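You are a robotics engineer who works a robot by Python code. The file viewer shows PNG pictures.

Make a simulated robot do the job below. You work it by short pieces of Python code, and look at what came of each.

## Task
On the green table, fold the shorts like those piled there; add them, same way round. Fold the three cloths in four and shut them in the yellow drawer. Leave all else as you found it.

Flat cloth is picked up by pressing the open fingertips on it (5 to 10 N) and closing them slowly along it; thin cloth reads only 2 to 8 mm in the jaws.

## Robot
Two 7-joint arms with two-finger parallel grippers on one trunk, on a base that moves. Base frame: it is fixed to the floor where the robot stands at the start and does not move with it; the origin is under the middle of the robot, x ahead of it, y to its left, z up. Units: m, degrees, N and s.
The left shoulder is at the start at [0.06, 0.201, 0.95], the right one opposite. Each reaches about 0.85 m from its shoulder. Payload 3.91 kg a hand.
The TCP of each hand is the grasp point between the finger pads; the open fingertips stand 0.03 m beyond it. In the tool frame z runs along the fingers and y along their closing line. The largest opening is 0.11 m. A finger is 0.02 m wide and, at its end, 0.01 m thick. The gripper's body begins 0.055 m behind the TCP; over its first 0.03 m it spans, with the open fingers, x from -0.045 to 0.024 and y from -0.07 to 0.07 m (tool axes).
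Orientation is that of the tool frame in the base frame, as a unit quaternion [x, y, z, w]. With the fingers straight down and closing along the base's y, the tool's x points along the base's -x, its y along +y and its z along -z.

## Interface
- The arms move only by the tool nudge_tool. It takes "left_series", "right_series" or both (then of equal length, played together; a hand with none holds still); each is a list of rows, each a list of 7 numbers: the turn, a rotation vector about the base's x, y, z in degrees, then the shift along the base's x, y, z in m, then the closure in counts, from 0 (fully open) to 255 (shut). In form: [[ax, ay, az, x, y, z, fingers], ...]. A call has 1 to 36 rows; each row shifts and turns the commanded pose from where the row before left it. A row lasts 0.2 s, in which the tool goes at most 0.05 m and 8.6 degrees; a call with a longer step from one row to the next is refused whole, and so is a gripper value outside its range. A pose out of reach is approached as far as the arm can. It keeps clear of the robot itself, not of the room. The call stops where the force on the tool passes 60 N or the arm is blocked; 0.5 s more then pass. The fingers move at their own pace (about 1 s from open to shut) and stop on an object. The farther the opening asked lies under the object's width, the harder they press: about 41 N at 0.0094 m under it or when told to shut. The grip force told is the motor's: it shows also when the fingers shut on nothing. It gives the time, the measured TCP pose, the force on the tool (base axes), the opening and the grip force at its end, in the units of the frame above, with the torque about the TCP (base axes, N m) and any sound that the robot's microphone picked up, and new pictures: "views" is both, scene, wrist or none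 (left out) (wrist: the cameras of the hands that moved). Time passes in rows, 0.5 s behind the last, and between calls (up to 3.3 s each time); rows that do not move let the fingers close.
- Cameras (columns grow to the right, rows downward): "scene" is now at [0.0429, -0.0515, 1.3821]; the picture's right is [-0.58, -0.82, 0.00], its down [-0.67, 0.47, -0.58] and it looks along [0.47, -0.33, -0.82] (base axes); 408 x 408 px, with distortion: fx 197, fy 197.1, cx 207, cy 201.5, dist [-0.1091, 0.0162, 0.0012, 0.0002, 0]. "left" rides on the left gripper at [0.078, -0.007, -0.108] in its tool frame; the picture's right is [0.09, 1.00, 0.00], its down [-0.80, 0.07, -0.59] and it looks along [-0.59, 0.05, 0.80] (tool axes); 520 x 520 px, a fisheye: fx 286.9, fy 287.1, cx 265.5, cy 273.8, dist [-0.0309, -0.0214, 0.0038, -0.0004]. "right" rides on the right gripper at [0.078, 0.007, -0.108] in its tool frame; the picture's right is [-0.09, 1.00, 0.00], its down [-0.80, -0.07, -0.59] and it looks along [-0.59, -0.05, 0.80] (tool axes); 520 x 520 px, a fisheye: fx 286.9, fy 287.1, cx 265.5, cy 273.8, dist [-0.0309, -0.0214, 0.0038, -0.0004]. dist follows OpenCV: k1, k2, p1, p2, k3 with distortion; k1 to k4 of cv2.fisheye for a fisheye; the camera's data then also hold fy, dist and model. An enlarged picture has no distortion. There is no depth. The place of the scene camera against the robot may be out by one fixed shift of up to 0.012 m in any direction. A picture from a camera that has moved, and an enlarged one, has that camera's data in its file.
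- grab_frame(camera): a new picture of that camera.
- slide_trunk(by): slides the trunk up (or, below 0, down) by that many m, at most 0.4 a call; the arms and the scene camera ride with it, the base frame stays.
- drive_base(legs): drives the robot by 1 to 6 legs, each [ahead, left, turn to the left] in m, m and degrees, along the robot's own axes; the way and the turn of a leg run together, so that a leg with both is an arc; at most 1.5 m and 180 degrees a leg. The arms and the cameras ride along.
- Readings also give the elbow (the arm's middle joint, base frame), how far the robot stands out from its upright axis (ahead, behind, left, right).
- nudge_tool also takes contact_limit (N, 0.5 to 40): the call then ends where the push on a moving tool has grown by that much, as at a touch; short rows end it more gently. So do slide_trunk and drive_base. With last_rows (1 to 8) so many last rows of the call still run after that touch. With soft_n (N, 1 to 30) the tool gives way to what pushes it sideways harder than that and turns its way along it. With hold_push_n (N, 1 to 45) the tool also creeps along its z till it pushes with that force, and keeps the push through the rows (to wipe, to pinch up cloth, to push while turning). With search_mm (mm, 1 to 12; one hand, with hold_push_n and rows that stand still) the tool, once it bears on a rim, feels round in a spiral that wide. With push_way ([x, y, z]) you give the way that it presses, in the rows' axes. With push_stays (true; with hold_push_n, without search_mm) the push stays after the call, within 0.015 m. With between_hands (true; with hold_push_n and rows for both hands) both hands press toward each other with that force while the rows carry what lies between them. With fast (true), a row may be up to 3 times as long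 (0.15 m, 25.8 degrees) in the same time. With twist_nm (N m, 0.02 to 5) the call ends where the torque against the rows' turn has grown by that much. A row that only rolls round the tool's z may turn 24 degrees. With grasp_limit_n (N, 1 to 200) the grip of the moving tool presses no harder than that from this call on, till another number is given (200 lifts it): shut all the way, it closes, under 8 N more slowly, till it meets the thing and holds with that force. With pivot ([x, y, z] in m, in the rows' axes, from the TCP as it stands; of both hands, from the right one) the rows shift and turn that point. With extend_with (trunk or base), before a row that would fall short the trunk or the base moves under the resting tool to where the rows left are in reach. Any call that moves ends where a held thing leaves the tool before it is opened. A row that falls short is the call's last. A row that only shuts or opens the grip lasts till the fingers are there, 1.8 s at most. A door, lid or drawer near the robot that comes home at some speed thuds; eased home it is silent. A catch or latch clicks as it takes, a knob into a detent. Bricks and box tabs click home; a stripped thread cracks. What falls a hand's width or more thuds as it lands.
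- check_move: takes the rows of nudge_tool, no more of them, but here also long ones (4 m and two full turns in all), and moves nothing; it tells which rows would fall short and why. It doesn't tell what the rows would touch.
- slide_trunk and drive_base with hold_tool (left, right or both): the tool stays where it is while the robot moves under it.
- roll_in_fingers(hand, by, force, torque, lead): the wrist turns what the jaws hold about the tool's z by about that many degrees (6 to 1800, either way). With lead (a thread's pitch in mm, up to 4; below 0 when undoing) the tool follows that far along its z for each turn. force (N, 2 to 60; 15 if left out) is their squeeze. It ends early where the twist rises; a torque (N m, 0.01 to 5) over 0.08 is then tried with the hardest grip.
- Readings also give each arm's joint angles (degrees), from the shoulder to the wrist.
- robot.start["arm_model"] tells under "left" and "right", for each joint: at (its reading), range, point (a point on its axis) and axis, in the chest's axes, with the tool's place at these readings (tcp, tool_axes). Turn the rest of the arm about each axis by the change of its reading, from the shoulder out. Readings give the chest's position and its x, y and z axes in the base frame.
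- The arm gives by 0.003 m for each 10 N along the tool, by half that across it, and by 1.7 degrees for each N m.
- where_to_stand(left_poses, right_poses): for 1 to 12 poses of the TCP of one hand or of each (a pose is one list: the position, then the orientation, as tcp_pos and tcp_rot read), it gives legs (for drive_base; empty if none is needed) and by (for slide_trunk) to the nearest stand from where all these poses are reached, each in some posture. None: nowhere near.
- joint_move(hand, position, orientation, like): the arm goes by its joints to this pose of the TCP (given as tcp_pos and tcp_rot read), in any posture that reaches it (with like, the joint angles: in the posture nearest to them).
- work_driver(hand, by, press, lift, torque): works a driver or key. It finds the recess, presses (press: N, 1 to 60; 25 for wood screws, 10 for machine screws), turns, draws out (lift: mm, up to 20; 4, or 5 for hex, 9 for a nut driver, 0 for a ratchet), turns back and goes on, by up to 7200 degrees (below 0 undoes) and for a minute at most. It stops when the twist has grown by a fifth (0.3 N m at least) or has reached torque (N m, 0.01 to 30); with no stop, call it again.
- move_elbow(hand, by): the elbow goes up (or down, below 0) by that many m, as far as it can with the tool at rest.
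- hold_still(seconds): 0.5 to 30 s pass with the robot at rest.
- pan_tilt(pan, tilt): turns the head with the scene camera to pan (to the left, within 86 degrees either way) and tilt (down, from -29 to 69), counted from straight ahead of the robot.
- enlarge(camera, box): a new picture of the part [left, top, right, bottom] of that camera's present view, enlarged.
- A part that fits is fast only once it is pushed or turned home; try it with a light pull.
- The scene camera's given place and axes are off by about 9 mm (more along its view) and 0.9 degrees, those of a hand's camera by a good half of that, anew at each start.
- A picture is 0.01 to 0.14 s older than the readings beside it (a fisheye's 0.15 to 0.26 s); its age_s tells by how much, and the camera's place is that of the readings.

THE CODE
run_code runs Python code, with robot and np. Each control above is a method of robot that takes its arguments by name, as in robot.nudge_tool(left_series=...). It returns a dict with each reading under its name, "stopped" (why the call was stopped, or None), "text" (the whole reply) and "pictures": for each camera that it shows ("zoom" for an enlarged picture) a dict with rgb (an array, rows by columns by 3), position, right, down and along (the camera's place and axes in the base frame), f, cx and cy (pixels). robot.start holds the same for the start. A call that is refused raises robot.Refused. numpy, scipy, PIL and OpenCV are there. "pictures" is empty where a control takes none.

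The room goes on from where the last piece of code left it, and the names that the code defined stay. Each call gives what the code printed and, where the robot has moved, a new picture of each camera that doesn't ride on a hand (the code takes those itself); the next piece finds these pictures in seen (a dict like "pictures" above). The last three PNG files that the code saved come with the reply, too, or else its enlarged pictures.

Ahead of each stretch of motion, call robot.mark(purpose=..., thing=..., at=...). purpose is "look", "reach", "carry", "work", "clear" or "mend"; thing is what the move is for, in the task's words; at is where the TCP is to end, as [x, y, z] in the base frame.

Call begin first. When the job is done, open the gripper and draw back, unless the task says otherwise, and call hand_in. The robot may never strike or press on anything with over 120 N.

Request:
begin()

```text
The code runs in /workdir/runs/start0.
t: 0.0
left_tcp_pos: [0.4456, -0.0008, 0.9198]
left_tcp_rot: [0.0, 1.0, 0.001, 0.0]
left_ft_force: [0.0, 0.0, 0.0]
left_wrist_torque: [0.0, 0.0, 0.0]
left_opening: 0.1099
left_finger_force: 0.0
left_joint angles: [-36.0, 36.4, -4.4, 88.1, -15.5, 67.3, 39.7]
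left_elbow: [0.222, 0.184, 1.246]
right_tcp_pos: [0.3332, -0.4658, 0.8474]
right_tcp_rot: [0.003, 1.0, 0.003, 0.001]
right_ft_force: [0.0, 0.0, 0.0]
right_wrist_torque: [0.0, 0.0, 0.0]
right_opening: 0.1099
right_finger_force: 0.2
right_joint angles: [38.1, 11.5, 0.0, 105.8, -19.8, 51.7, -27.0]
right_elbow: [0.113, -0.354, 1.247]
trunk travel left (down, up): [-0.394, 0.196]
robot x, y, heading: [0.0034, 0.0003, -0.1]
stands out: [0.5, 0.29, 0.3, 0.54]
chest position: [0.0015, -0.001, 0.95]
chest axes: [[1.0, 0.0, -0.0016], [0.0, 1.0, 0.0011], [0.0016, -0.0011, 1.0]]
head pan, tilt: [-35.2, 54.8]
at 0 s; pictures: scene
```

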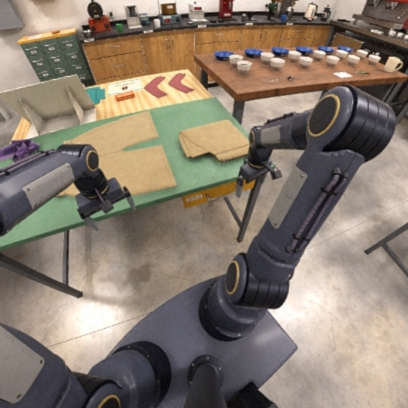

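```python
from PIL import Image
import json
print({k:(v if k not in('pictures','text') else None) for k,v in robot.start.items()})
p=robot.start['pictures']['scene']
print({k:v for k,v in p.items() if k!='rgb'})
r=robot.enlarge(camera='scene',box=[0,60,280,260])
print(r['text'])
print({k:v for k,v in r['pictures']['zoom'].items() if k!='rgb'}, r['pictures']['zoom']['rgb'].shape)
Image.fromarray(r['pictures']['zoom']['rgb']).save('z.png')
for c in ('left','right'):
    r=robot.grab_frame(camera=c)
    Image.fromarray(r['pictures'][c]['rgb']).save(c+'.png')
    print({k:v for k,v in r['pictures'][c].items() if k!='rgb'})
```

```text
{'stopped': None, 'text': None, 't': 0.0, 'left_tcp_pos': [0.4456, -0.0008, 0.9198], 'left_tcp_rot': [0.0, 1.0, 0.001, 0.0], 'left_ft_force': [0.0, 0.0, 0.0], 'left_wrist_torque': [0.0, 0.0, 0.0], 'left_opening': 0.1099, 'left_finger_force': 0.0, 'left_joint angles': [-36.0, 36.4, -4.4, 88.1, -15.5, 67.3, 39.7], 'left_elbow': [0.222, 0.184, 1.246], 'right_tcp_pos': [0.3332, -0.4658, 0.8474], 'right_tcp_rot': [0.003, 1.0, 0.003, 0.001], 'right_ft_force': [0.0, 0.0, 0.0], 'right_wrist_torque': [0.0, 0.0, 0.0], 'right_opening': 0.1099, 'right_finger_force': 0.2, 'right_joint angles': [38.1, 11.5, 0.0, 105.8, -19.8, 51.7, -27.0], 'right_elbow': [0.113, -0.354, 1.247], 'trunk travel left (down, up)': [-0.394, 0.196], 'robot x, y, heading': [0.0034, 0.0003, -0.1], 'stands out': [0.5, 0.29, 0.3, 0.54], 'chest position': [0.0015, -0.001, 0.95], 'chest axes': [[1.0, 0.0, -0.0016], [0.0, 1.0, 0.0011], [0.0016, -0.0011, 1.0]], 'head pan, tilt': [-35.2, 54.8], 'pictures': None, 'arm_model': {'left': {'at': [-35.95, 36.42, -4.38, 88.06, -15.53, 67.25, 39.69], 'range': [[-129.0, 129.0], [-84.0, 118.0], [-147.0, 147.0], [2.0, 152.0], [-164.0, 164.0], [-115.0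, 115.0], [-172.0, 172.0]], 'point': [[0.0588, 0.1471, -0.151], [0.0585, 0.2024, 0.0001], [0.1071, 0.1973, 0.0889], [0.2205, 0.1853, 0.2963], [0.2915, 0.1265, 0.2579], [0.4423, 0.0015, 0.1764], [0.4424, 0.0014, 0.1064]], 'axis': [[-0.0015, 0.3439, 0.939], [0.5876, 0.7601, -0.2775], [-0.4792, 0.0506, -0.8762], [0.5361, 0.8074, -0.2466], [-0.7108, 0.5892, 0.3842], [0.6384, 0.7697, 0.0006], [-0.0025, 0.0013, 1.0]], 'slides': [False, False, False, False, False, False, False], 'tcp': [0.4428, 0.0012, -0.0286], 'tool_axes': [[-1.0, -0.0003, -0.0025], [-0.0003, 1.0, -0.0013], [0.0025, -0.0013, -1.0]]}, 'right': {'at': [38.11, 11.55, 0.01, 105.81, -19.8, 51.68, -26.97], 'range': [[-129.0, 129.0], [-84.0, 118.0], [-147.0, 147.0], [2.0, 152.0], [-164.0, 164.0], [-115.0, 115.0], [-172.0, 172.0]], 'point': [[0.0588, -0.1454, -0.1507], [0.0585, -0.2004, 0.0005], [0.0744, -0.2461, 0.0896], [0.1113, -0.3528, 0.2975], [0.1812, -0.3886, 0.2358], [0.3297, -0.4645, 0.1047], [0.33, -0.4643, 0.0347]], 'axis': [[0.0015, 0.3419, -0.9398], [0.6168, 0.7394, 0.27], [0.1562, -0.4511, 0.8787], [0.6166, 0.7395, 0.2701], [0.6999, -0.3578, -0.6181], [0.458, 0.8889, 0.004], [0.004, 0.0025, -1.0]], 'slides': [False, False, False, False, False, False, False], 'tcp': [0.3305, -0.464, -0.1003], 'tool_axes': [[-1.0, 0.005, -0.004], [0.005, 1.0, 0.0025], [0.004, 0.0025, -1.0]]}}}
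{'position': array([ 0.0429, -0.0515,  1.3821]), 'right': array([-0.5768, -0.8169,  0.    ]), 'down': array([-0.6682,  0.4718, -0.5752]), 'along': array([ 0.4699, -0.3318, -0.818 ]), 'f': 197.0, 'cx': 207.0, 'cy': 201.5, 'fy': 197.1, 'dist': array([-0.1091,  0.0162,  0.0012,  0.0002,  0.    ]), 'model': 'radial', 'age_s': 0.042}
1.24 times; it has an f, cx and cy of its own
{'position': array([ 0.0429, -0.0515,  1.3821]), 'right': array([-0.5768, -0.8169,  0.    ]), 'down': array([-0.6682,  0.4718, -0.5752]), 'along': array([ 0.4699, -0.3318, -0.818 ]), 'f': 244.8, 'cx': 309.8, 'cy': 268.5, 'age_s': 0.042} (408, 408, 3)
{'position': array([ 0.368 , -0.0089,  1.0293]), 'right': array([-8.820e-02,  9.961e-01,  5.000e-04]), 'down': array([0.8008, 0.0706, 0.5948]), 'along': array([ 0.5925,  0.0529, -0.8039]), 'f': 286.9, 'cx': 265.5, 'cy': 273.8, 'fy': 287.1, 'dist': array([-0.0309, -0.0214,  0.0038, -0.0004]), 'model': 'fisheye', 'age_s': 0.192}
{'position': array([ 0.2547, -0.4585,  0.9552]), 'right': array([0.0927, 0.9957, 0.0045]), 'down': array([ 0.7995, -0.077 ,  0.5958]), 'along': array([ 0.5936, -0.0515, -0.8032]), 'f': 286.9, 'cx': 265.5, 'cy': 273.8, 'fy': 287.1, 'dist': array([-0.0309, -0.0214,  0.0038, -0.0004]), 'model': 'fisheye', 'age_s': 0.247}
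at 0 s; pictures: z.png, left.png, right.png
```

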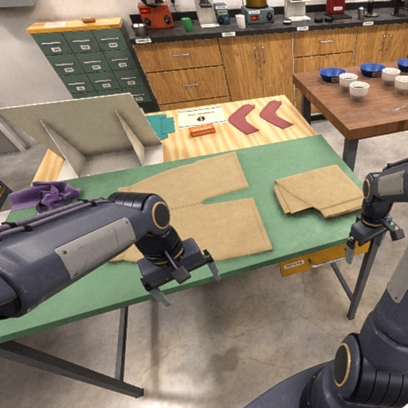

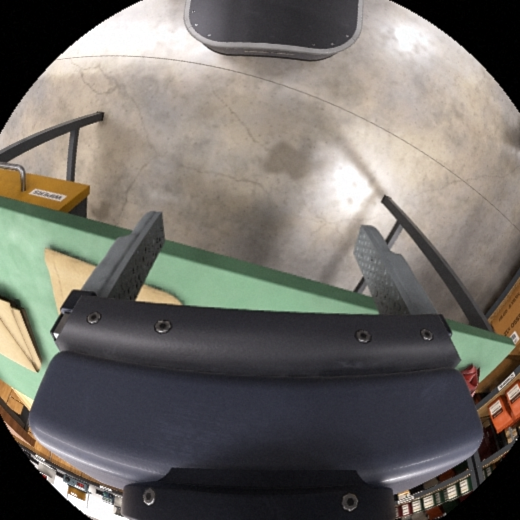

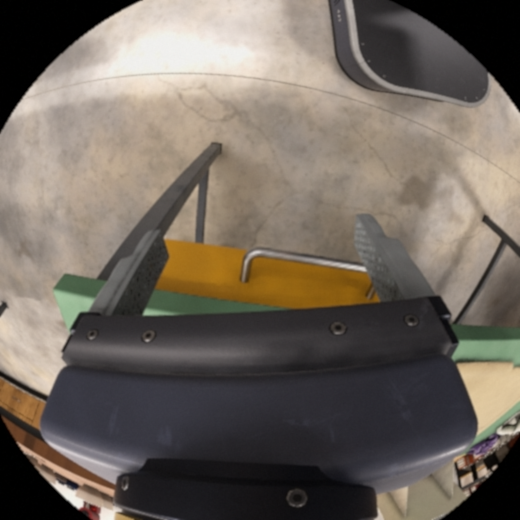

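```python
import pickle, cv2
views={}
views['s0']=p
def save(pic,name): Image.fromarray(pic['rgb']).save(name)
for nm,box in [('a',[160,100,260,200]),('b',[60,90,190,220]),('c',[170,160,260,230])]:
    r=robot.enlarge(camera='scene',box=box); views['s0'+nm]=r['pictures']['zoom']; 
Image.fromarray(np.hstack([cv2.resize(views['s0'+n]['rgb'],(612,612),interpolation=cv2.INTER_CUBIC) for n in 'abc'])).save('z.png')
robot.mark(purpose='look',thing='green table',at=[0.4456,-0.0008,0.9198])
r=robot.pan_tilt(pan=25,tilt=42)
views['s1']=r['pictures']['scene']
print(r['text'])
```

```text
t: 1.7
left_tcp_pos: [0.4458, -0.0011, 0.9201]
left_tcp_rot: [0.0, 1.0, 0.001, -0.001]
left_ft_force: [0.0, -0.1, 0.0]
left_wrist_torque: [0.01, 0.0, 0.0]
left_opening: 0.1099
left_finger_force: 0.0
left_joint angles: [-36.0, 36.5, -4.4, 87.9, -15.5, 67.4, 39.7]
left_elbow: [0.223, 0.184, 1.246]
right_tcp_pos: [0.3332, -0.4661, 0.8474]
right_tcp_rot: [0.003, 1.0, 0.003, 0.0]
right_ft_force: [-0.1, 0.0, -0.1]
right_wrist_torque: [0.0, -0.02, 0.0]
right_opening: 0.1099
right_finger_force: 0.2
right_joint angles: [38.1, 11.6, 0.0, 105.7, -19.7, 51.8, -27.1]
right_elbow: [0.114, -0.354, 1.247]
trunk travel left (down, up): [-0.394, 0.196]
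robot x, y, heading: [0.0034, 0.0003, -0.1]
stands out: [0.5, 0.29, 0.3, 0.54]
chest position: [0.0015, -0.001, 0.95]
chest axes: [[1.0, 0.0, -0.0016], [0.0, 1.0, 0.0011], [0.0016, -0.0011, 1.0]]
head pan, tilt: [24.9, 41.9]
at 2 s; pictures: scene, z.png
```

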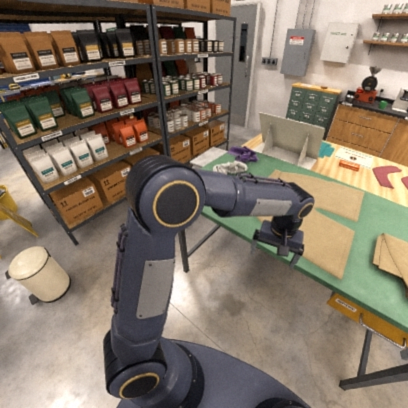

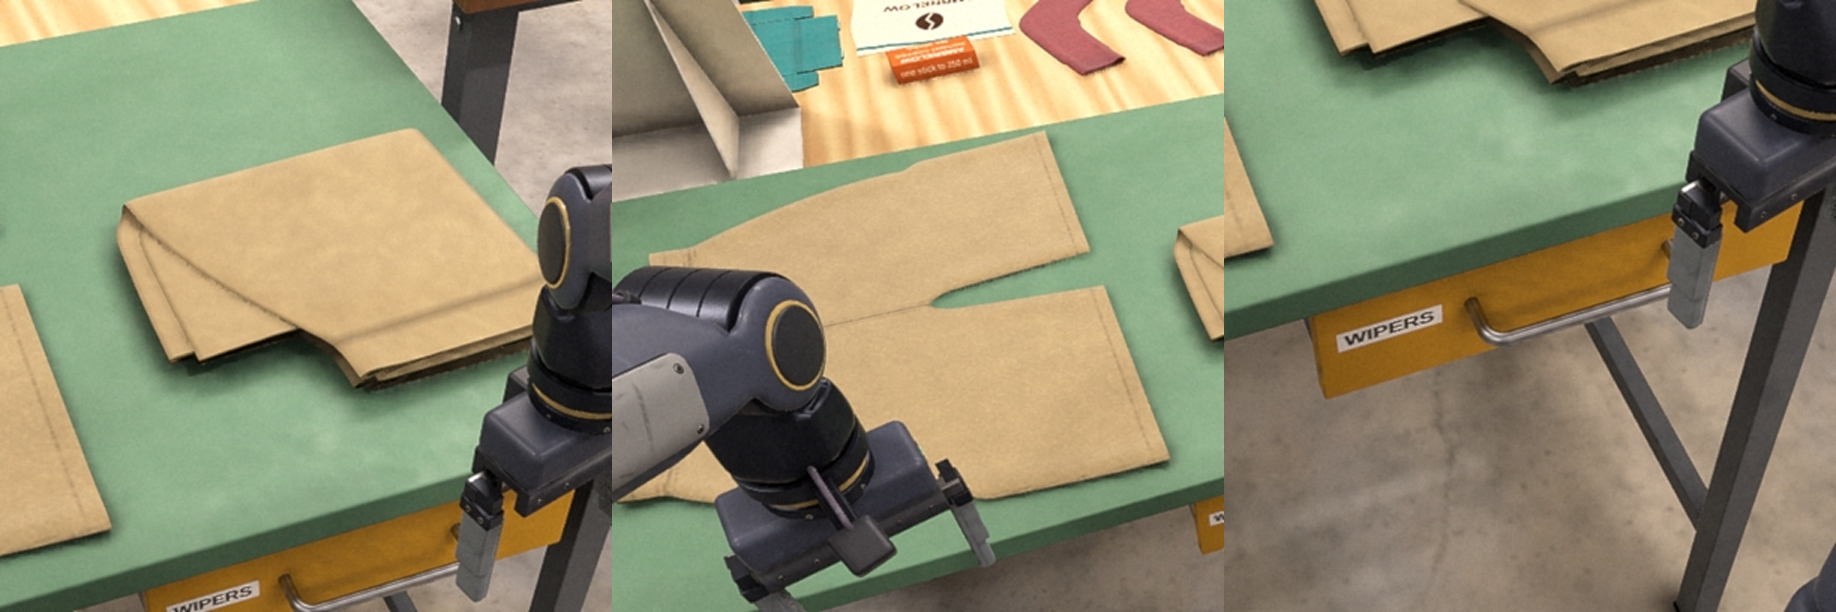

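```python
def zoom(box,cam='scene'):
    return robot.enlarge(camera=cam,box=box)['pictures']['zoom']
def big(pic,s=2): return cv2.resize(pic['rgb'],None,fx=s,fy=s,interpolation=cv2.INTER_CUBIC)
def RM(p): return np.stack([p['right'],p['down'],p['along']],1)
def KK(p): return np.array([[p['f'],0,p['cx']],[0,p.get('fy',p['f']),p['cy']],[0,0,1.]])
def rays(p,uv):
    uv=np.array(uv,float).reshape(-1,1,2)
    if p.get('model')=='fisheye':
        n=cv2.fisheye.undistortPoints(uv,KK(p),np.array(p['dist'],float))
    elif p.get('dist') is not None:
        n=cv2.undistortPointsIter(uv,KK(p),np.array(p['dist'],float),None,None,(3,100,1e-9))
    else:
        n=cv2.undistortPoints(uv,KK(p),None)
    n=n.reshape(-1,2); d=np.c_[n,np.ones(len(n))]@RM(p).T
    return d/np.linalg.norm(d,axis=1,keepdims=True)
def onz(p,uv,z):
    d=rays(p,uv); t=(z-p['position'][2])/d[:,2]
    return p['position']+d*t[:,None]
def proj(p,P):
    P=np.array(P,float).reshape(-1,3); c=(P-p['position'])@RM(p)
    if p.get('model')=='fisheye':
        r=np.hypot(c[:,0],c[:,1])+1e-12; th=np.arctan2(r,c[:,2]); k=p['dist']
        td=th*(1+k[0]*th**2+k[1]*th**4+k[2]*th**6+k[3]*th**8)
        x=c[:,0]/r*td; y=c[:,1]/r*td; bad=th>1.45
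    else:
        x=c[:,0]/c[:,2]; y=c[:,1]/c[:,2]; bad=c[:,2]<0.01
        if p.get('dist') is not None:
            k1,k2,p1,p2,k3=p['dist']; r2=x*x+y*y; f=1+k1*r2+k2*r2**2+k3*r2**3
            x,y=x*f+2*p1*x*y+p2*(r2+2*x*x), y*f+p1*(r2+2*y*y)+2*p2*x*y
    uv=np.c_[p['f']*x+p['cx'],p.get('fy',p['f'])*y+p['cy']]; uv[bad]=-1e4
    return uv
def tri(obs):
    A=np.zeros((3,3));b=np.zeros(3);L=[]
    for p,uv in obs:
        d=rays(p,uv)[0]; M=np.eye(3)-np.outer(d,d); A+=M;b+=M@p['position'];L.append((M,p['position']))
    X=np.linalg.solve(A,b); return X,[float(np.linalg.norm(M@(X-o))) for M,o in L]
views['s1a']=zoom([185,120,285,220]);views['s1b']=zoom([250,150,408,308])
Image.fromarray(np.hstack([big(views['s1a']),big(views['s1b'])])).save('z.png')
print(views['s1']['position'])
```

```text
[0.0648 0.0415 1.4034]
at 2 s; pictures: z.png
```

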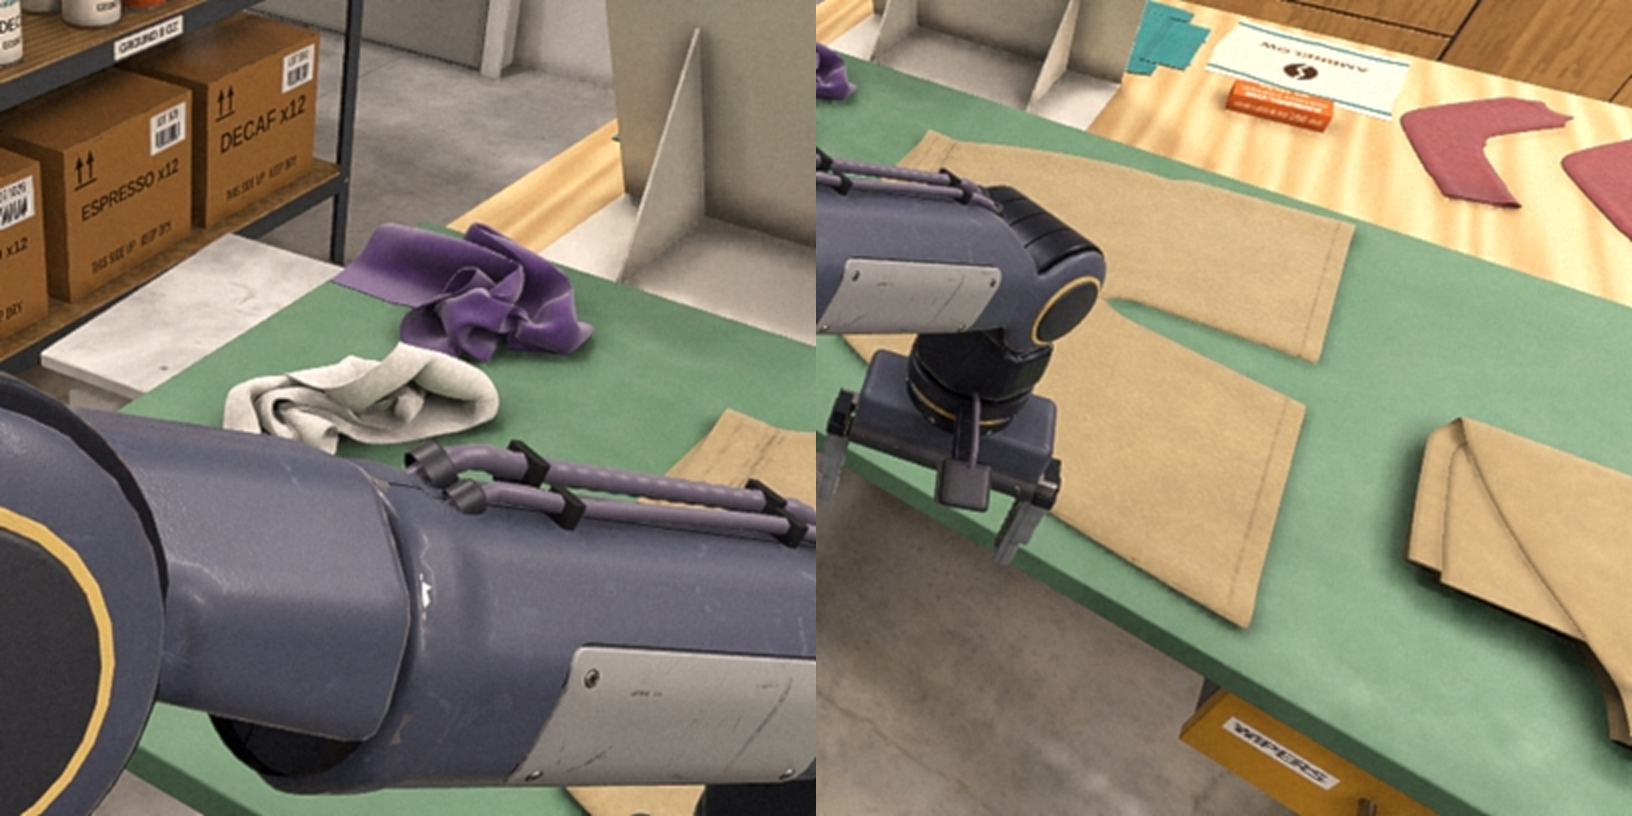

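```python
views['l0']=robot.grab_frame(camera='left')['pictures']['left']
views['r0']=robot.grab_frame(camera='right')['pictures']['right']
o=[(views['s0b'],(556/1.5,460/1.5)),(views['s1b'],(433/2,627/2)),(views['l0'],(45,249))]
print(tri(o),tri(o[:2]),tri(o[1:]))
print(tri([(views['s0b'],(491/1.5,286/1.5)),(views['s1b'],(489/2,407/2))]))
print(tri([(views['s0b'],(432/1.5,131/1.5)),(views['s1b'],(538/2,226/2))]))
def ortho(p,z,xr,yr,res=0.001,T=None):
    # picture: up = +x, left = +y
    xs=np.arange(xr[1],xr[0],-res); ys=np.arange(yr[1],yr[0],-res)
    X,Y=np.meshgrid(xs,ys,indexing='ij'); P=np.c_[X.ravel(),Y.ravel(),np.full(X.size,z)]
    if T is not None: P=T(P)
    uv=proj(p,P).reshape(X.shape+(2,)).astype(np.float32)
    return cv2.remap(p['rgb'],uv[...,0],uv[...,1],cv2.INTER_CUBIC)
def grid(im,xr,yr,res,step=0.1):
    im=im.copy(); ov=im.copy()
    for x in np.arange(np.ceil(xr[0]/step)*step,xr[1],step):
        v=int(round((xr[1]-x)/res)); cv2.line(ov,(0,v),(im.shape[1],v),(255,255,255),1)
    for y in np.arange(np.ceil(yr[0]/step)*step,yr[1],step):
        u=int(round((yr[1]-y)/res)); cv2.line(ov,(u,0),(u,im.shape[0]),(255,255,255),1)
    im=cv2.addWeighted(im,0.75,ov,0.25,0)
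    for x in np.arange(np.ceil(xr[0]/step)*step,xr[1],step):
        v=int(round((xr[1]-x)/res)); cv2.putText(im,'%.2f'%x,(2,v-2),0,0.42,(255,255,0),1,cv2.LINE_AA)
    for y in np.arange(np.ceil(yr[0]/step)*step,yr[1],step):
        u=int(round((yr[1]-y)/res)); cv2.putText(im,'%.2f'%y,(u+2,12),0,0.42,(255,255,0),1,cv2.LINE_AA)
    return im
```

```text
(array([ 0.49745629, -0.23372469,  0.82000769]), [0.008660200516327017, 0.004714517417974223, 0.010179899720089982]) (array([ 0.46445161, -0.21866812,  0.85483285]), [0.0034876054204344992, 0.00348760542043426]) (array([ 0.50633514, -0.24238704,  0.81402864]), [0.00619324305785721, 0.006193243057857245])
(array([ 0.72017375, -0.28744792,  0.83226691]), [0.002054203970180332, 0.002054203970180182])
(array([ 1.04306444, -0.37104389,  0.82216775]), [0.0020864890325063955, 0.0020864890325062754])
at 2 s; pictures: none, as the robot has not moved
```

```python
xr=(0.2,1.4);yr=(-0.9,1.1);res=0.002
ims=[grid(ortho(views[k],0.80,xr,yr,res),xr,yr,res) for k in ('s0','s1','l0','r0')]
Image.fromarray(np.vstack([np.hstack(ims[:2]),np.hstack(ims[2:])])).save('z.png')
```

```text
at 2 s; pictures: z.png
```

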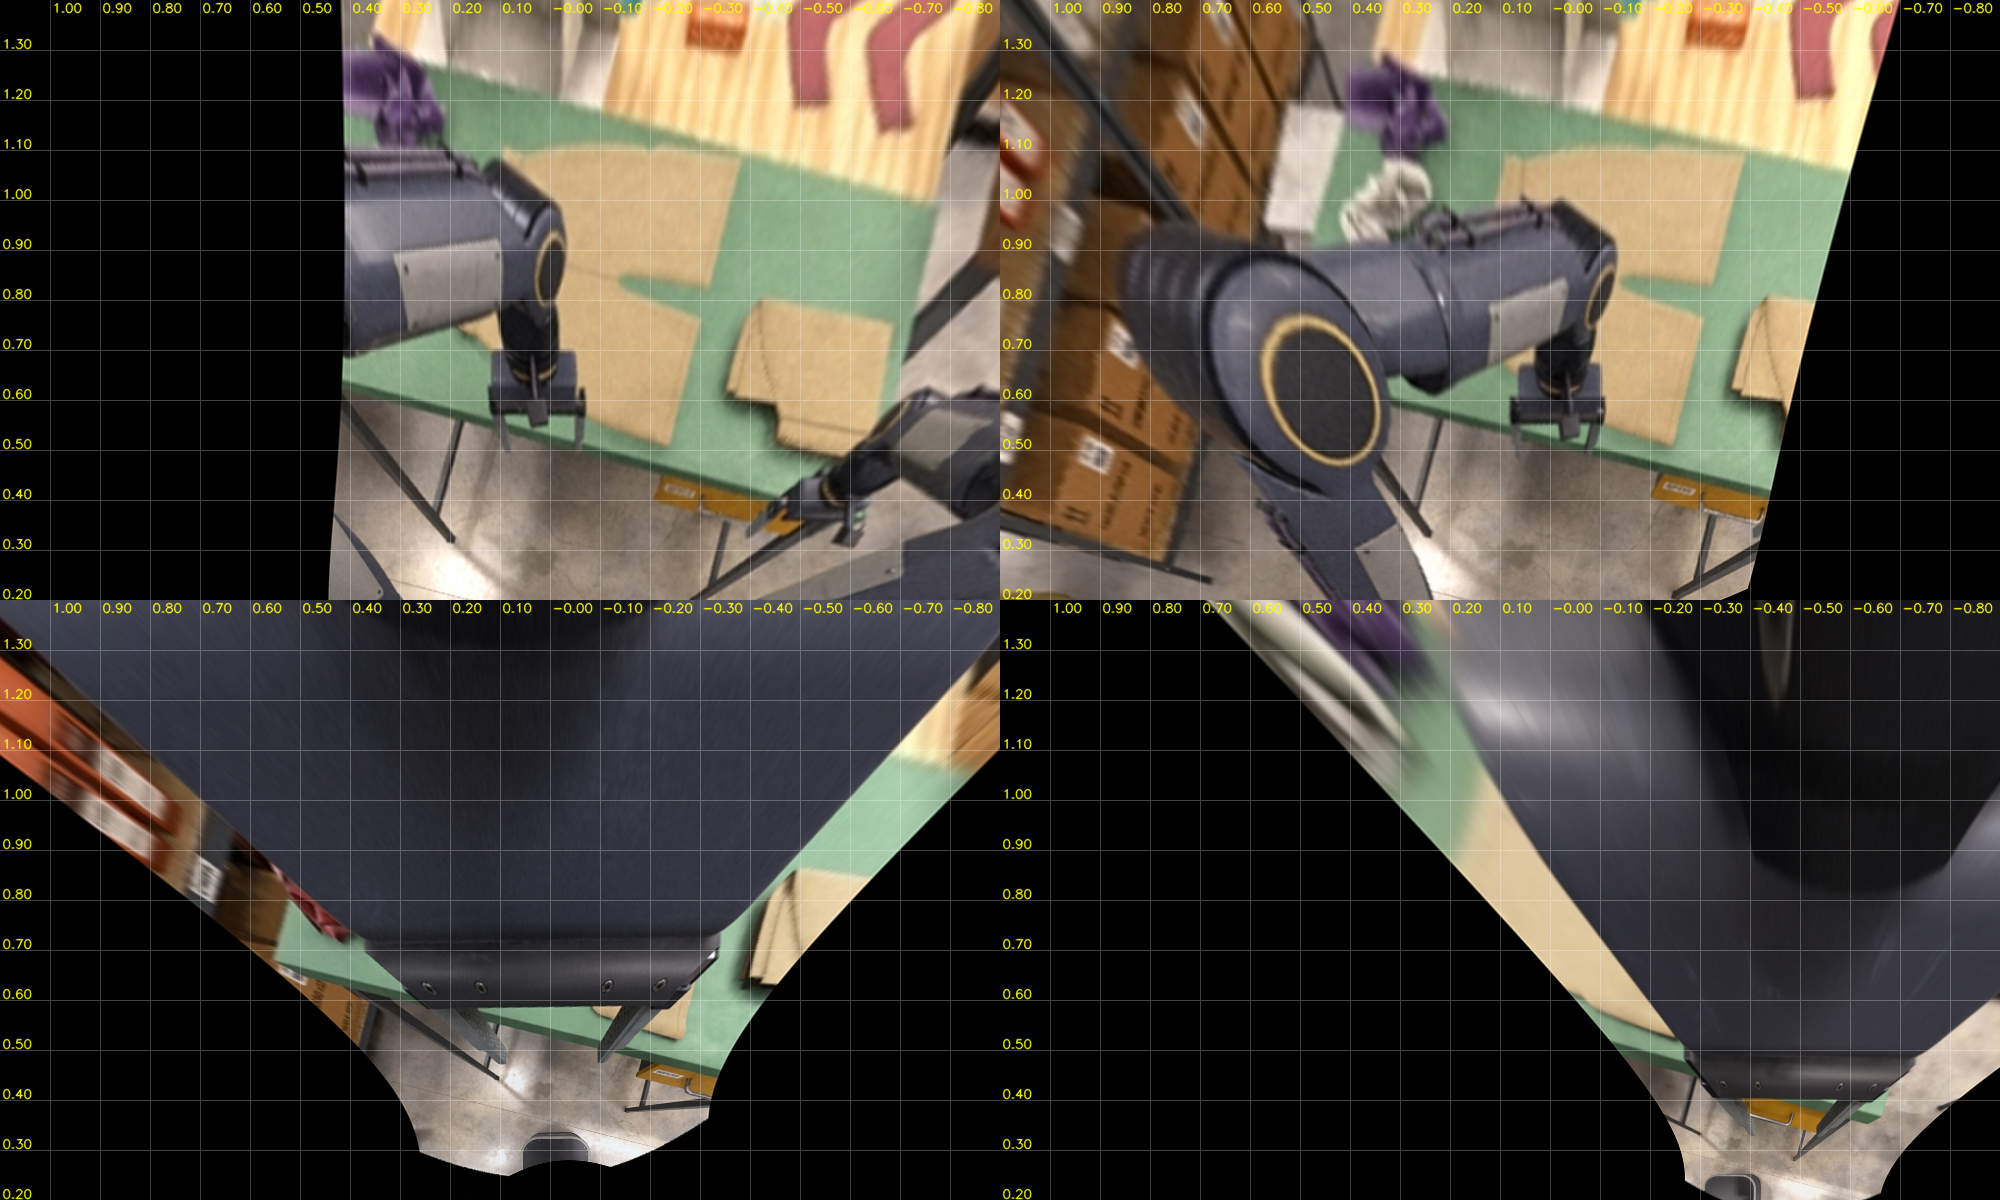

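```python
from scipy.spatial.transform import Rotation as Rot, Slerp
S=dict(robot.start)
TH=np.radians(-13.5)
Rt=Rot.from_euler('z',TH)
def W(P): return Rt.apply(np.array(P,float))      # table axes -> base
def Tb(P): return Rt.inv().apply(np.array(P,float)) # base -> table axes
def upd(r):
    for k,v in r.items():
        if k not in('pictures',): S[k]=v
    return r
def pos(h): return Tb(S[h+'_tcp_pos'])
def rot(h): return Rt.inv()*Rot.from_quat(S[h+'_tcp_rot'])
DOWN=Rot.from_quat([0,1,0,0])
def ori(yaw=0,lean=0,leandir=0):
    # fingers down, turned by yaw about z; then fingers leaned by 'lean' deg toward the direction leandir (table axes)
    a=np.radians(leandir); ax=np.array([np.sin(a),-np.cos(a),0])
    return Rot.from_rotvec(ax*np.radians(lean))*Rot.from_euler('z',yaw,degrees=True)*DOWN
G={'left':0,'right':0}
def cnt(op): return float(np.clip(255*(1-op/0.11),0,255))
def show(r=None,hands=('left','right')):
    if r is not None and r.get('stopped'): print('STOPPED:',r['stopped'])
    for h in hands:
        R=rot(h).as_matrix()
        print(h,'pos',pos(h).round(4),'z',R[:,2].round(2),'y',R[:,1].round(2),'F',Tb(S[h+'_ft_force']).round(1),'open',S[h+'_opening'],'grip',S[h+'_finger_force'],'q',S[h+'_joint angles'])
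    b=S['robot x, y, heading']; print('t',S['t'],'base',Tb([b[0],b[1],0])[:2].round(3),b[2],'chest z',S['chest position'][2],'out',S['stands out'])
    if r is not None:
        ex=[l for l in r['text'].split('\n') if not l.startswith(('t:','left_','right_','trunk travel','robot x','stands out','chest','head pan'))]
        if ex: print('NOTE:',ex)
def plan(ways,step=0.04,astep=7.5,smooth=True):
    # ways: {hand:[(pos,rot or None,closure or None),...]} equal counts; gives dense poses per hand
    hands=list(ways); n=len(ways[hands[0]])
    K={}
    for h in hands:
        P=[pos(h)];R=[rot(h)];C=[G[h]]
        for w in ways[h]:
            P.append(np.array(w[0],float) if w[0] is not None else P[-1]); R.append(w[1] if len(w)>1 and w[1] is not None else R[-1]); C.append(w[2] if len(w)>2 and w[2] is not None else C[-1])
        K[h]=(np.array(P),R,np.array(C,float))
    d=[]
    for i in range(n):
        st=step[i] if np.ndim(step) else step
        d.append(max(1e-3,*[max(np.linalg.norm(K[h][0][i+1]-K[h][0][i])/st,np.degrees((K[h][1][i+1]*K[h][1][i].inv()).magnitude())/astep) for h in hands]))
    if smooth:
        s=np.r_[0,np.cumsum(d)]; N=max(1,int(np.ceil(s[-1]-1e-6))); t=np.linspace(0,s[-1],N+1)
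    else:
        d=np.maximum(1,np.ceil(np.array(d)-1e-6)); s=np.r_[0,np.cumsum(d)]; t=np.arange(s[-1]+1)
    t=np.clip(t,0,s[-1]); out={}
    for h in hands:
        P,R,C=K[h]
        PP=np.stack([np.interp(t,s,P[:,k]) for k in range(3)],1); RR=Slerp(s,Rot.concatenate(R))(t); CC=np.interp(t,s,C)
        rows=[]
        for i in range(1,len(t)):
            rv=np.degrees(W((RR[i]*RR[i-1].inv()).as_rotvec())); rows.append([*map(float,rv),*map(float,W(PP[i]-PP[i-1])),float(round(CC[i]))])
        out[h]=rows
    return out
def run(rows,views=None,**kw):
    n=len(next(iter(rows.values()))); r=None
    for i in range(0,n,36):
        a={h+'_series':rows[h][i:i+36] for h in rows}
        if views and i+36>=n: a['views']=views
        r=upd(robot.nudge_tool(**a,**kw))
        for h in rows: G[h]=rows[h][min(n,i+36)-1][6]
        if r['stopped']: break
    return r
def go(step=0.04,astep=7.5,smooth=True,views=None,kw={},**ways): return run(plan(ways,step,astep,smooth),views=views,**kw)
def chk(step=0.04,astep=7.5,**ways):
    rows=plan(ways,step,astep)
    if len(next(iter(rows.values())))>36: rows=plan(ways,step*3,astep*3)
    return robot.check_move(**{h+'_series':rows[h] for h in rows})['text']
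def mark(p,thing,at): robot.mark(purpose=p,thing=thing,at=[float(x) for x in W(at)])
mark('look','green table',pos('left')+[0,0,0.19])
r=upd(robot.slide_trunk(by=0.19)); show(r)
print(chk(left=[([0.33,0.45,1.08],ori(0))],right=[([0.33,-0.45,1.08],ori(0))]))
```

```text
left pos [0.4335 0.1031 1.1087] z [-0.  0. -1.] y [-0.23  0.97  0.  ] F [-0.1 -0.  -0.2] open 0.1099 grip 0.0 q [-35.8, 36.5, -4.2, 88.1, -15.7, 67.3, 39.8]
right pos [ 0.4333 -0.3752  1.0371] z [-0.    0.01 -1.  ] y [-0.23  0.97  0.01] F [-0.3  0.  -0.3] open 0.1099 grip 0.0 q [38.0, 11.6, -0.1, 105.7, -19.7, 51.8, -27.0]
t 4.6 base [0.003 0.001] -0.1 chest z 1.1395 out [0.5, 0.29, 0.3, 0.54]
every row is in reach
at 5 s; pictures: scene
```

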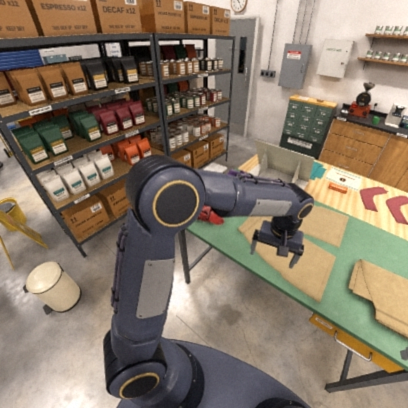

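```python
mark('reach','shorts',Tb([0.33,0.466,1.04]))
r=go(left=[(Tb([0.42,0.25,1.08]),None),(Tb([0.33,0.466,1.04]),None)],step=0.045); show(r)
mark('reach','shorts',[0.53,0.52,1.04])
tgt=W([0.19,0.05,0])
r=upd(robot.drive_base(legs=[[float(tgt[0]),float(tgt[1]),-13.4]])); show(r)
mark('look','shorts',pos('left'))
r=upd(robot.pan_tilt(pan=0,tilt=55)); show(r)
```

```text
left pos [0.2119 0.531  1.0417] z [-0.  0. -1.] y [-0.23  0.97  0.  ] F [ 0.1 -0.1 -0.2] open 0.1099 grip 0.1 q [17.1, 11.8, -24.4, 105.8, -13.4, 51.0, -33.1]
right pos [ 0.4332 -0.3742  1.038 ] z [-0.    0.01 -1.  ] y [-0.23  0.97  0.01] F [-0.   0.1 -0.4] open 0.1099 grip 0.1 q [37.9, 11.7, -0.1, 105.6, -19.7, 51.9, -27.0]
t 7.7 base [0.003 0.001] -0.1 chest z 1.1396 out [0.39, 0.29, 0.54, 0.54]
NOTE: ["left joints allow a turn about the tool's z of: [140.0, -270.0]"]
left pos [0.5235 0.4921 1.042 ] z [-0.  0. -1.] y [0. 1. 0.] F [ 0.1 -0.3 -0.1] open 0.1099 grip 0.0 q [17.0, 11.6, -24.4, 105.9, -13.5, 51.1, -33.1]
right pos [ 0.5242 -0.4394  1.0375] z [-0.    0.01 -1.  ] y [0.01 1.   0.01] F [-0.2 -0.  -0.4] open 0.1099 grip 0.0 q [37.9, 11.7, -0.1, 105.6, -19.7, 51.9, -27.0]
t 9.7 base [0.194 0.027] -13.9 chest z 1.1395 out [0.39, 0.29, 0.54, 0.54]
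left pos [0.523  0.4922 1.0422] z [-0.  0. -1.] y [0. 1. 0.] F [ 0.  -0.2  0. ] open 0.1099 grip 0.1 q [17.0, 11.6, -24.4, 105.9, -13.5, 51.0, -33.1]
right pos [ 0.5237 -0.4394  1.0377] z [-0.    0.01 -1.  ] y [0.01 1.   0.01] F [-0.   0.1 -0.3] open 0.1099 grip 0.1 q [37.9, 11.7, -0.1, 105.6, -19.7, 51.9, -27.0]
t 11.0 base [0.194 0.027] -13.9 chest z 1.1396 out [0.39, 0.29, 0.54, 0.54]
at 11 s; pictures: scene
```

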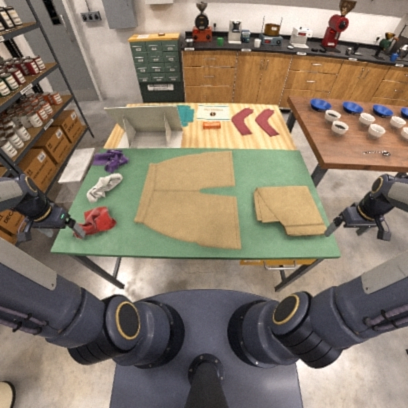

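```python
ZT=0.815
def mosaic(xr,yr,z=None,res=0.001,tile=68,keep=None):
    z=ZT if z is None else z
    sc=robot.grab_frame(camera='scene')['pictures']['scene']
    xs=np.arange(xr[1],xr[0],-res); ys=np.arange(yr[1],yr[0],-res)
    X,Y=np.meshgrid(xs,ys,indexing='ij'); P=W(np.c_[X.ravel(),Y.ravel(),np.full(X.size,z)])
    uv=proj(sc,P); ok=(uv>=0).all(1)&(uv<408).all(1)
    lo=np.floor(uv[ok].min(0)); hi=np.ceil(uv[ok].max(0))
    acc=np.zeros(X.shape+(3,),np.float32); wt=np.zeros(X.shape,np.float32)
    st=tile-10; pics=[]
    for v0 in np.arange(lo[1]-5,hi[1]-5,st):
        for u0 in np.arange(lo[0]-5,hi[0]-5,st):
            u1=float(np.clip(u0,0,408-tile)); v1=float(np.clip(v0,0,408-tile))
            m=ok&(uv[:,0]>=u1)&(uv[:,0]<u1+tile)&(uv[:,1]>=v1)&(uv[:,1]<v1+tile)
            if not m.any(): continue
            q=zoom([u1,v1,u1+tile,v1+tile]); pics.append(q)
            w=proj(q,P).reshape(X.shape+(2,)).astype(np.float32)
            ww=np.clip(np.minimum(np.minimum(w[...,0],407-w[...,0]),np.minimum(w[...,1],407-w[...,1]))/40,0,1)
            acc+=cv2.remap(q['rgb'],w[...,0],w[...,1],cv2.INTER_CUBIC)*ww[...,None]; wt+=ww
    im=(acc/np.maximum(wt,1e-6)[...,None]).clip(0,255).astype(np.uint8)
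    M=dict(im=im,xr=xr,yr=yr,res=res,z=z,cam=Tb(sc['position']),pics=pics)
    if keep: views[keep]=M
    return M
def mshow(M,name='z.png',step=0.05):
    Image.fromarray(grid(M['im'],M['xr'],M['yr'],M['res'],step)).save(name)
def mp(M,u,v,z=None):
    P=np.array([M['xr'][1]-v*M['res'],M['yr'][1]-u*M['res'],M['z']])
    if z is not None: P=M['cam']+(P-M['cam'])*(M['cam'][2]-z)/(M['cam'][2]-M['z'])
    return P
M=mosaic((0.42,1.25),(-0.68,0.82),res=0.0008,keep='m0'); mshow(M,step=0.1)
print(M['cam'],len(M['pics']))
Image.fromarray(big(zoom([248,170,332,254]),3)).save('z2.png')
```

```text
[0.25009603 0.02661925 1.5714    ] 21
at 11 s; pictures: z.png, z2.png
```

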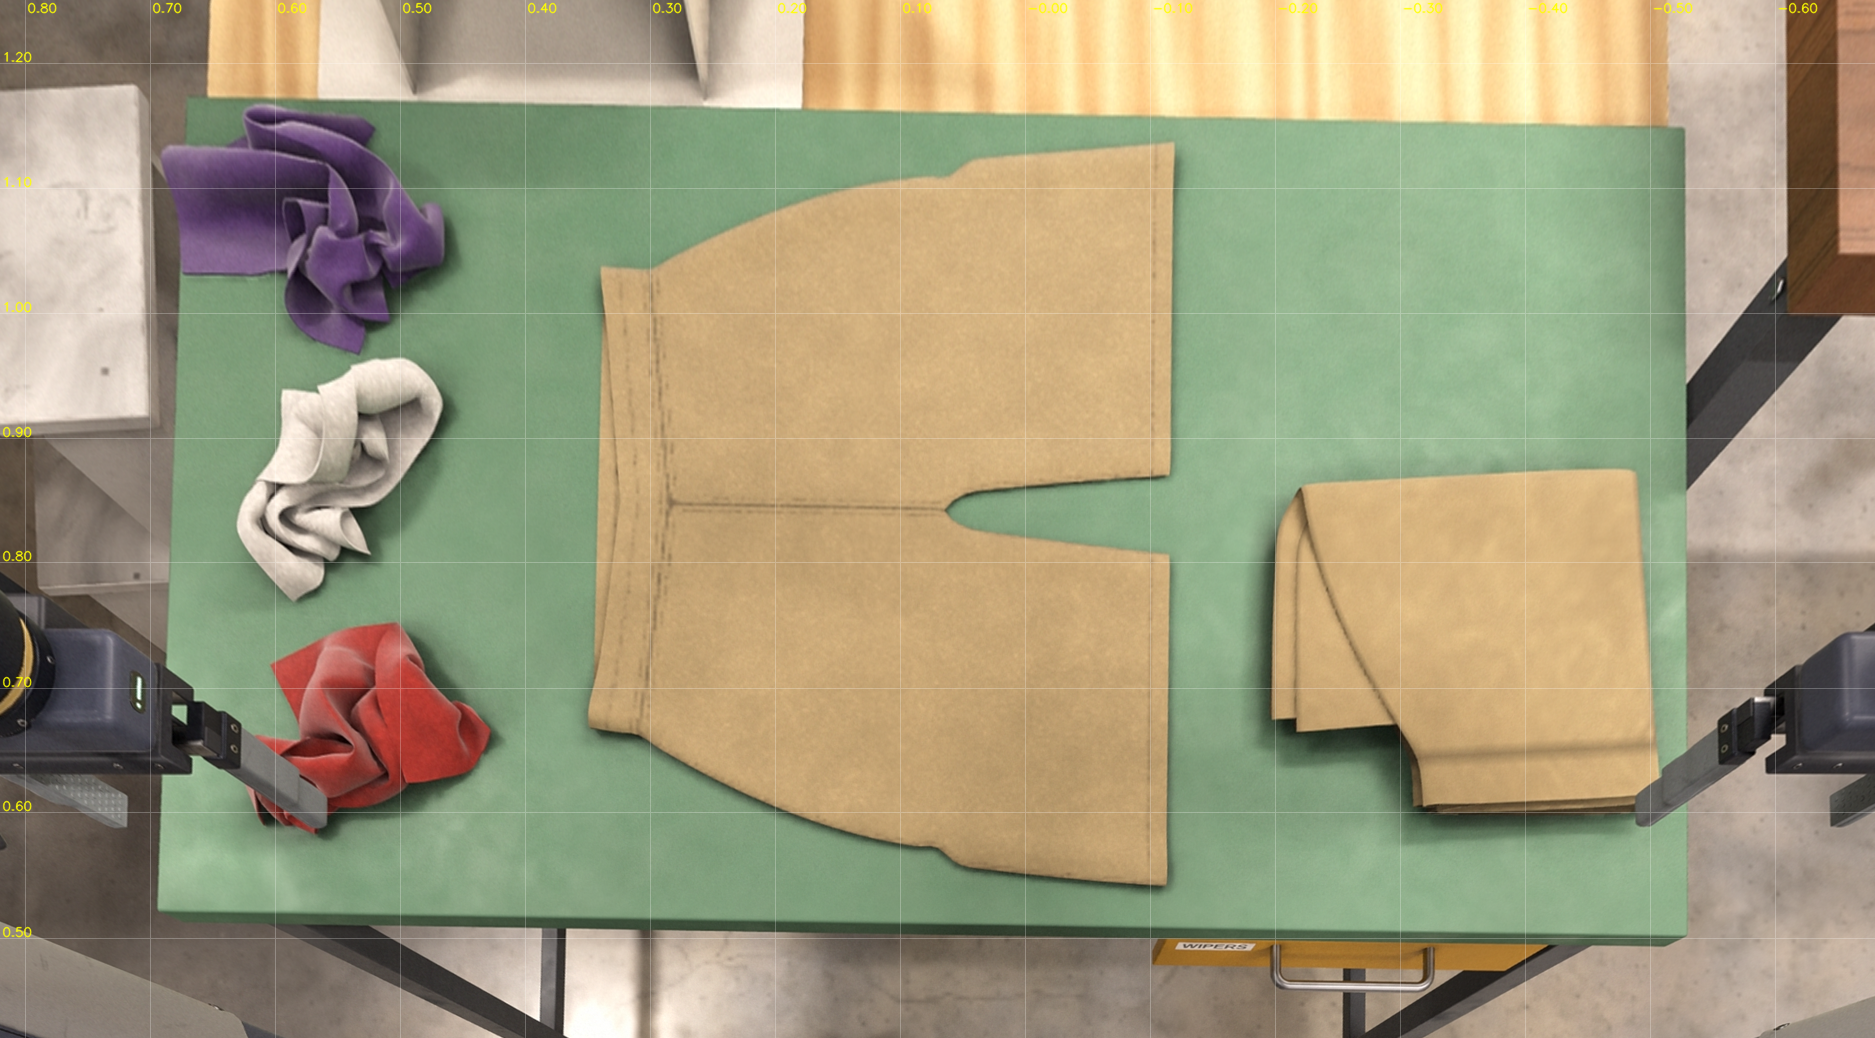

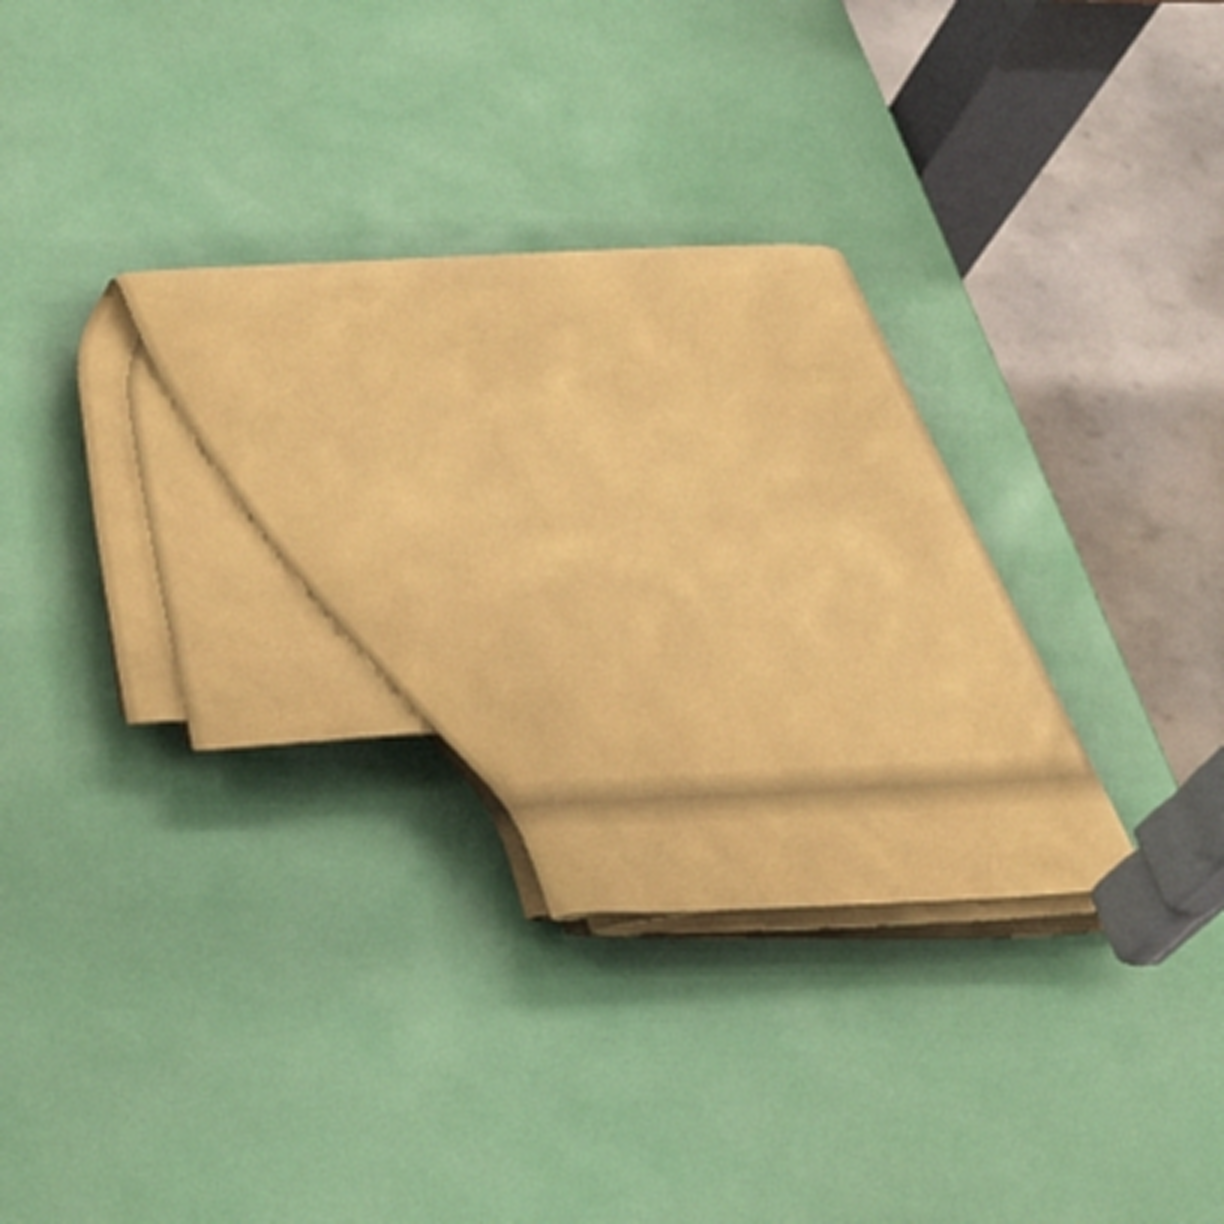

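```python
sc=robot.grab_frame(camera='scene')['pictures']['scene']; views['s2']=sc
q=zoom([100,270,310,408]); Image.fromarray(big(q,2)).save('z2.png')
for z in (0.92,0.96,1.0):
    print(z,(Tb(onz(sc,[(207,290),(165,293),(135,303),(113,380),(297,375)],z))-[0.194,0.027,0]).round(3).tolist())
AM=robot.start['arm_model']
def fk(h,q):
    m=AM[h]; pts=np.array(m['point']+[m['tcp']],float); ax=np.array(m['axis'],float); Rm=np.array(m['tool_axes']).T
    for i in range(7):
        R=Rot.from_rotvec(ax[i]/np.linalg.norm(ax[i])*np.radians(q[i]-m['at'][i])).as_matrix()
        pts[i+1:]=(pts[i+1:]-pts[i])@R.T+pts[i]; ax[i+1:]=ax[i+1:]@R.T; Rm=R@Rm
    return pts,Rm
pts,Rm=fk('left',S['left_joint angles']); print(pts.round(3), np.linalg.norm(np.diff(pts,axis=0),axis=1).round(3))
def pose(P,R): return [*map(float,W(P)),*map(float,(Rt*R).as_quat())]
for lean in (0,15,25,35,45):
    r=robot.where_to_stand(left_poses=[pose([1.02,0.31,0.845],ori(0,lean))],right_poses=[pose([1.11,-0.085,0.845],ori(0,lean))])
    print(lean,r['text'])
```

```text
0.92 [[0.175, -0.001, 0.92], [0.165, 0.13, 0.92], [0.133, 0.22, 0.92], [-0.065, 0.25, 0.92], [-0.055, -0.241, 0.92]]
0.96 [[0.167, -0.001, 0.96], [0.158, 0.122, 0.96], [0.128, 0.207, 0.96], [-0.058, 0.235, 0.96], [-0.048, -0.226, 0.96]]
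1.0 [[0.16, -0.001, 1.0], [0.151, 0.114, 1.0], [0.124, 0.193, 1.0], [-0.051, 0.219, 1.0], [-0.041, -0.211, 1.0]]
[[ 0.059  0.147 -0.151]
 [ 0.059  0.202  0.   ]
 [ 0.078  0.242  0.091]
 [ 0.123  0.335  0.304]
 [ 0.188  0.377  0.242]
 [ 0.327  0.467  0.108]
 [ 0.327  0.467  0.038]
 [ 0.327  0.467 -0.097]] [0.161 0.101 0.237 0.1   0.212 0.07  0.135]
0 legs: [[0.375, 0.0, 0.0]]
by: 0.0
15 legs: [[0.3, 0.075, 0.0]]
by: 0.0
25 legs: [[0.3, 0.0, 0.0]]
by: 0.0
35 legs: [[0.3, 0.0, 0.0]]
by: 0.0
45 legs: [[0.225, 0.0, 0.0]]
by: 0.0
at 11 s; pictures: scene, z2.png
```

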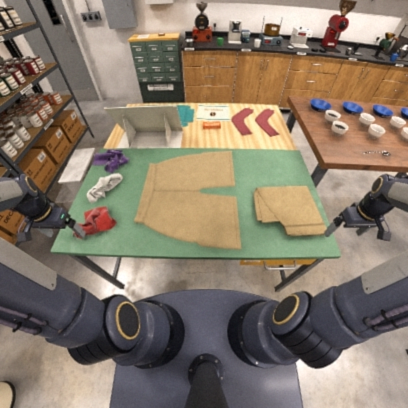

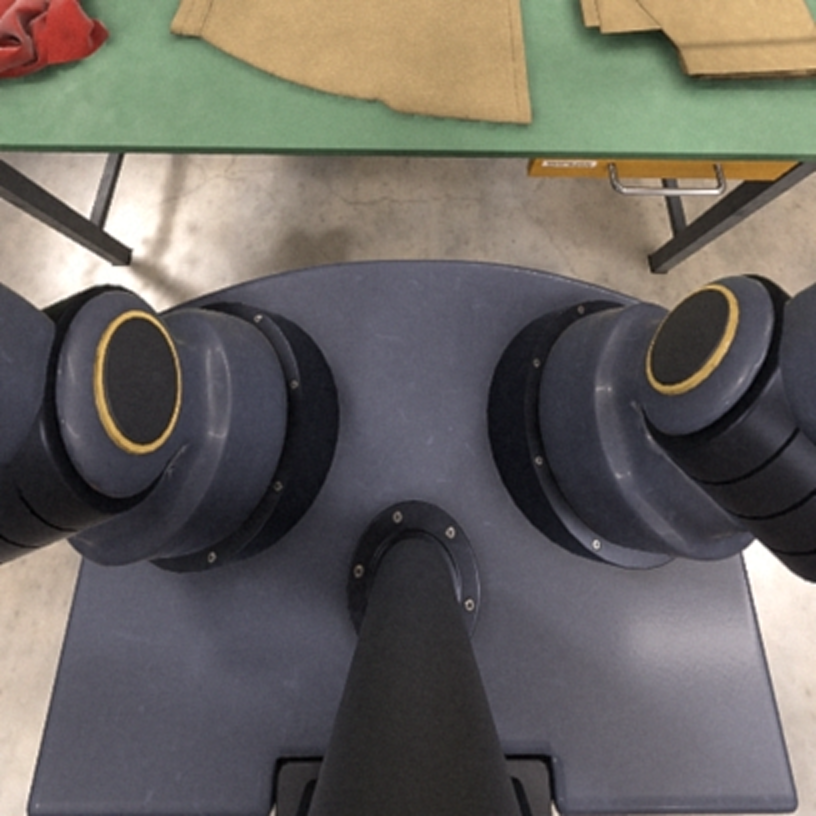

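```python
def wr(h): return robot.grab_frame(camera=h)['pictures'][h]
def wshow(name='w.png',hands=('left','right'),s=1.5):
    ps=[wr(h) for h in hands]
    for h,q in zip(hands,ps): views['w'+h]=q
    Image.fromarray(np.hstack([big(q,s) for q in ps])).save(name)
wshow()
print(robot.start['text'][:3000])
```

```text
t: 0.0
left_tcp_pos: [0.4456, -0.0008, 0.9198]
left_tcp_rot: [0.0, 1.0, 0.001, 0.0]
left_ft_force: [0.0, 0.0, 0.0]
left_wrist_torque: [0.0, 0.0, 0.0]
left_opening: 0.1099
left_finger_force: 0.0
left_joint angles: [-36.0, 36.4, -4.4, 88.1, -15.5, 67.3, 39.7]
left_elbow: [0.222, 0.184, 1.246]
right_tcp_pos: [0.3332, -0.4658, 0.8474]
right_tcp_rot: [0.003, 1.0, 0.003, 0.001]
right_ft_force: [0.0, 0.0, 0.0]
right_wrist_torque: [0.0, 0.0, 0.0]
right_opening: 0.1099
right_finger_force: 0.2
right_joint angles: [38.1, 11.5, 0.0, 105.8, -19.8, 51.7, -27.0]
right_elbow: [0.113, -0.354, 1.247]
trunk travel left (down, up): [-0.394, 0.196]
robot x, y, heading: [0.0034, 0.0003, -0.1]
stands out: [0.5, 0.29, 0.3, 0.54]
chest position: [0.0015, -0.001, 0.95]
chest axes: [[1.0, 0.0, -0.0016], [0.0, 1.0, 0.0011], [0.0016, -0.0011, 1.0]]
head pan, tilt: [-35.2, 54.8]
at 11 s; pictures: w.png
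```

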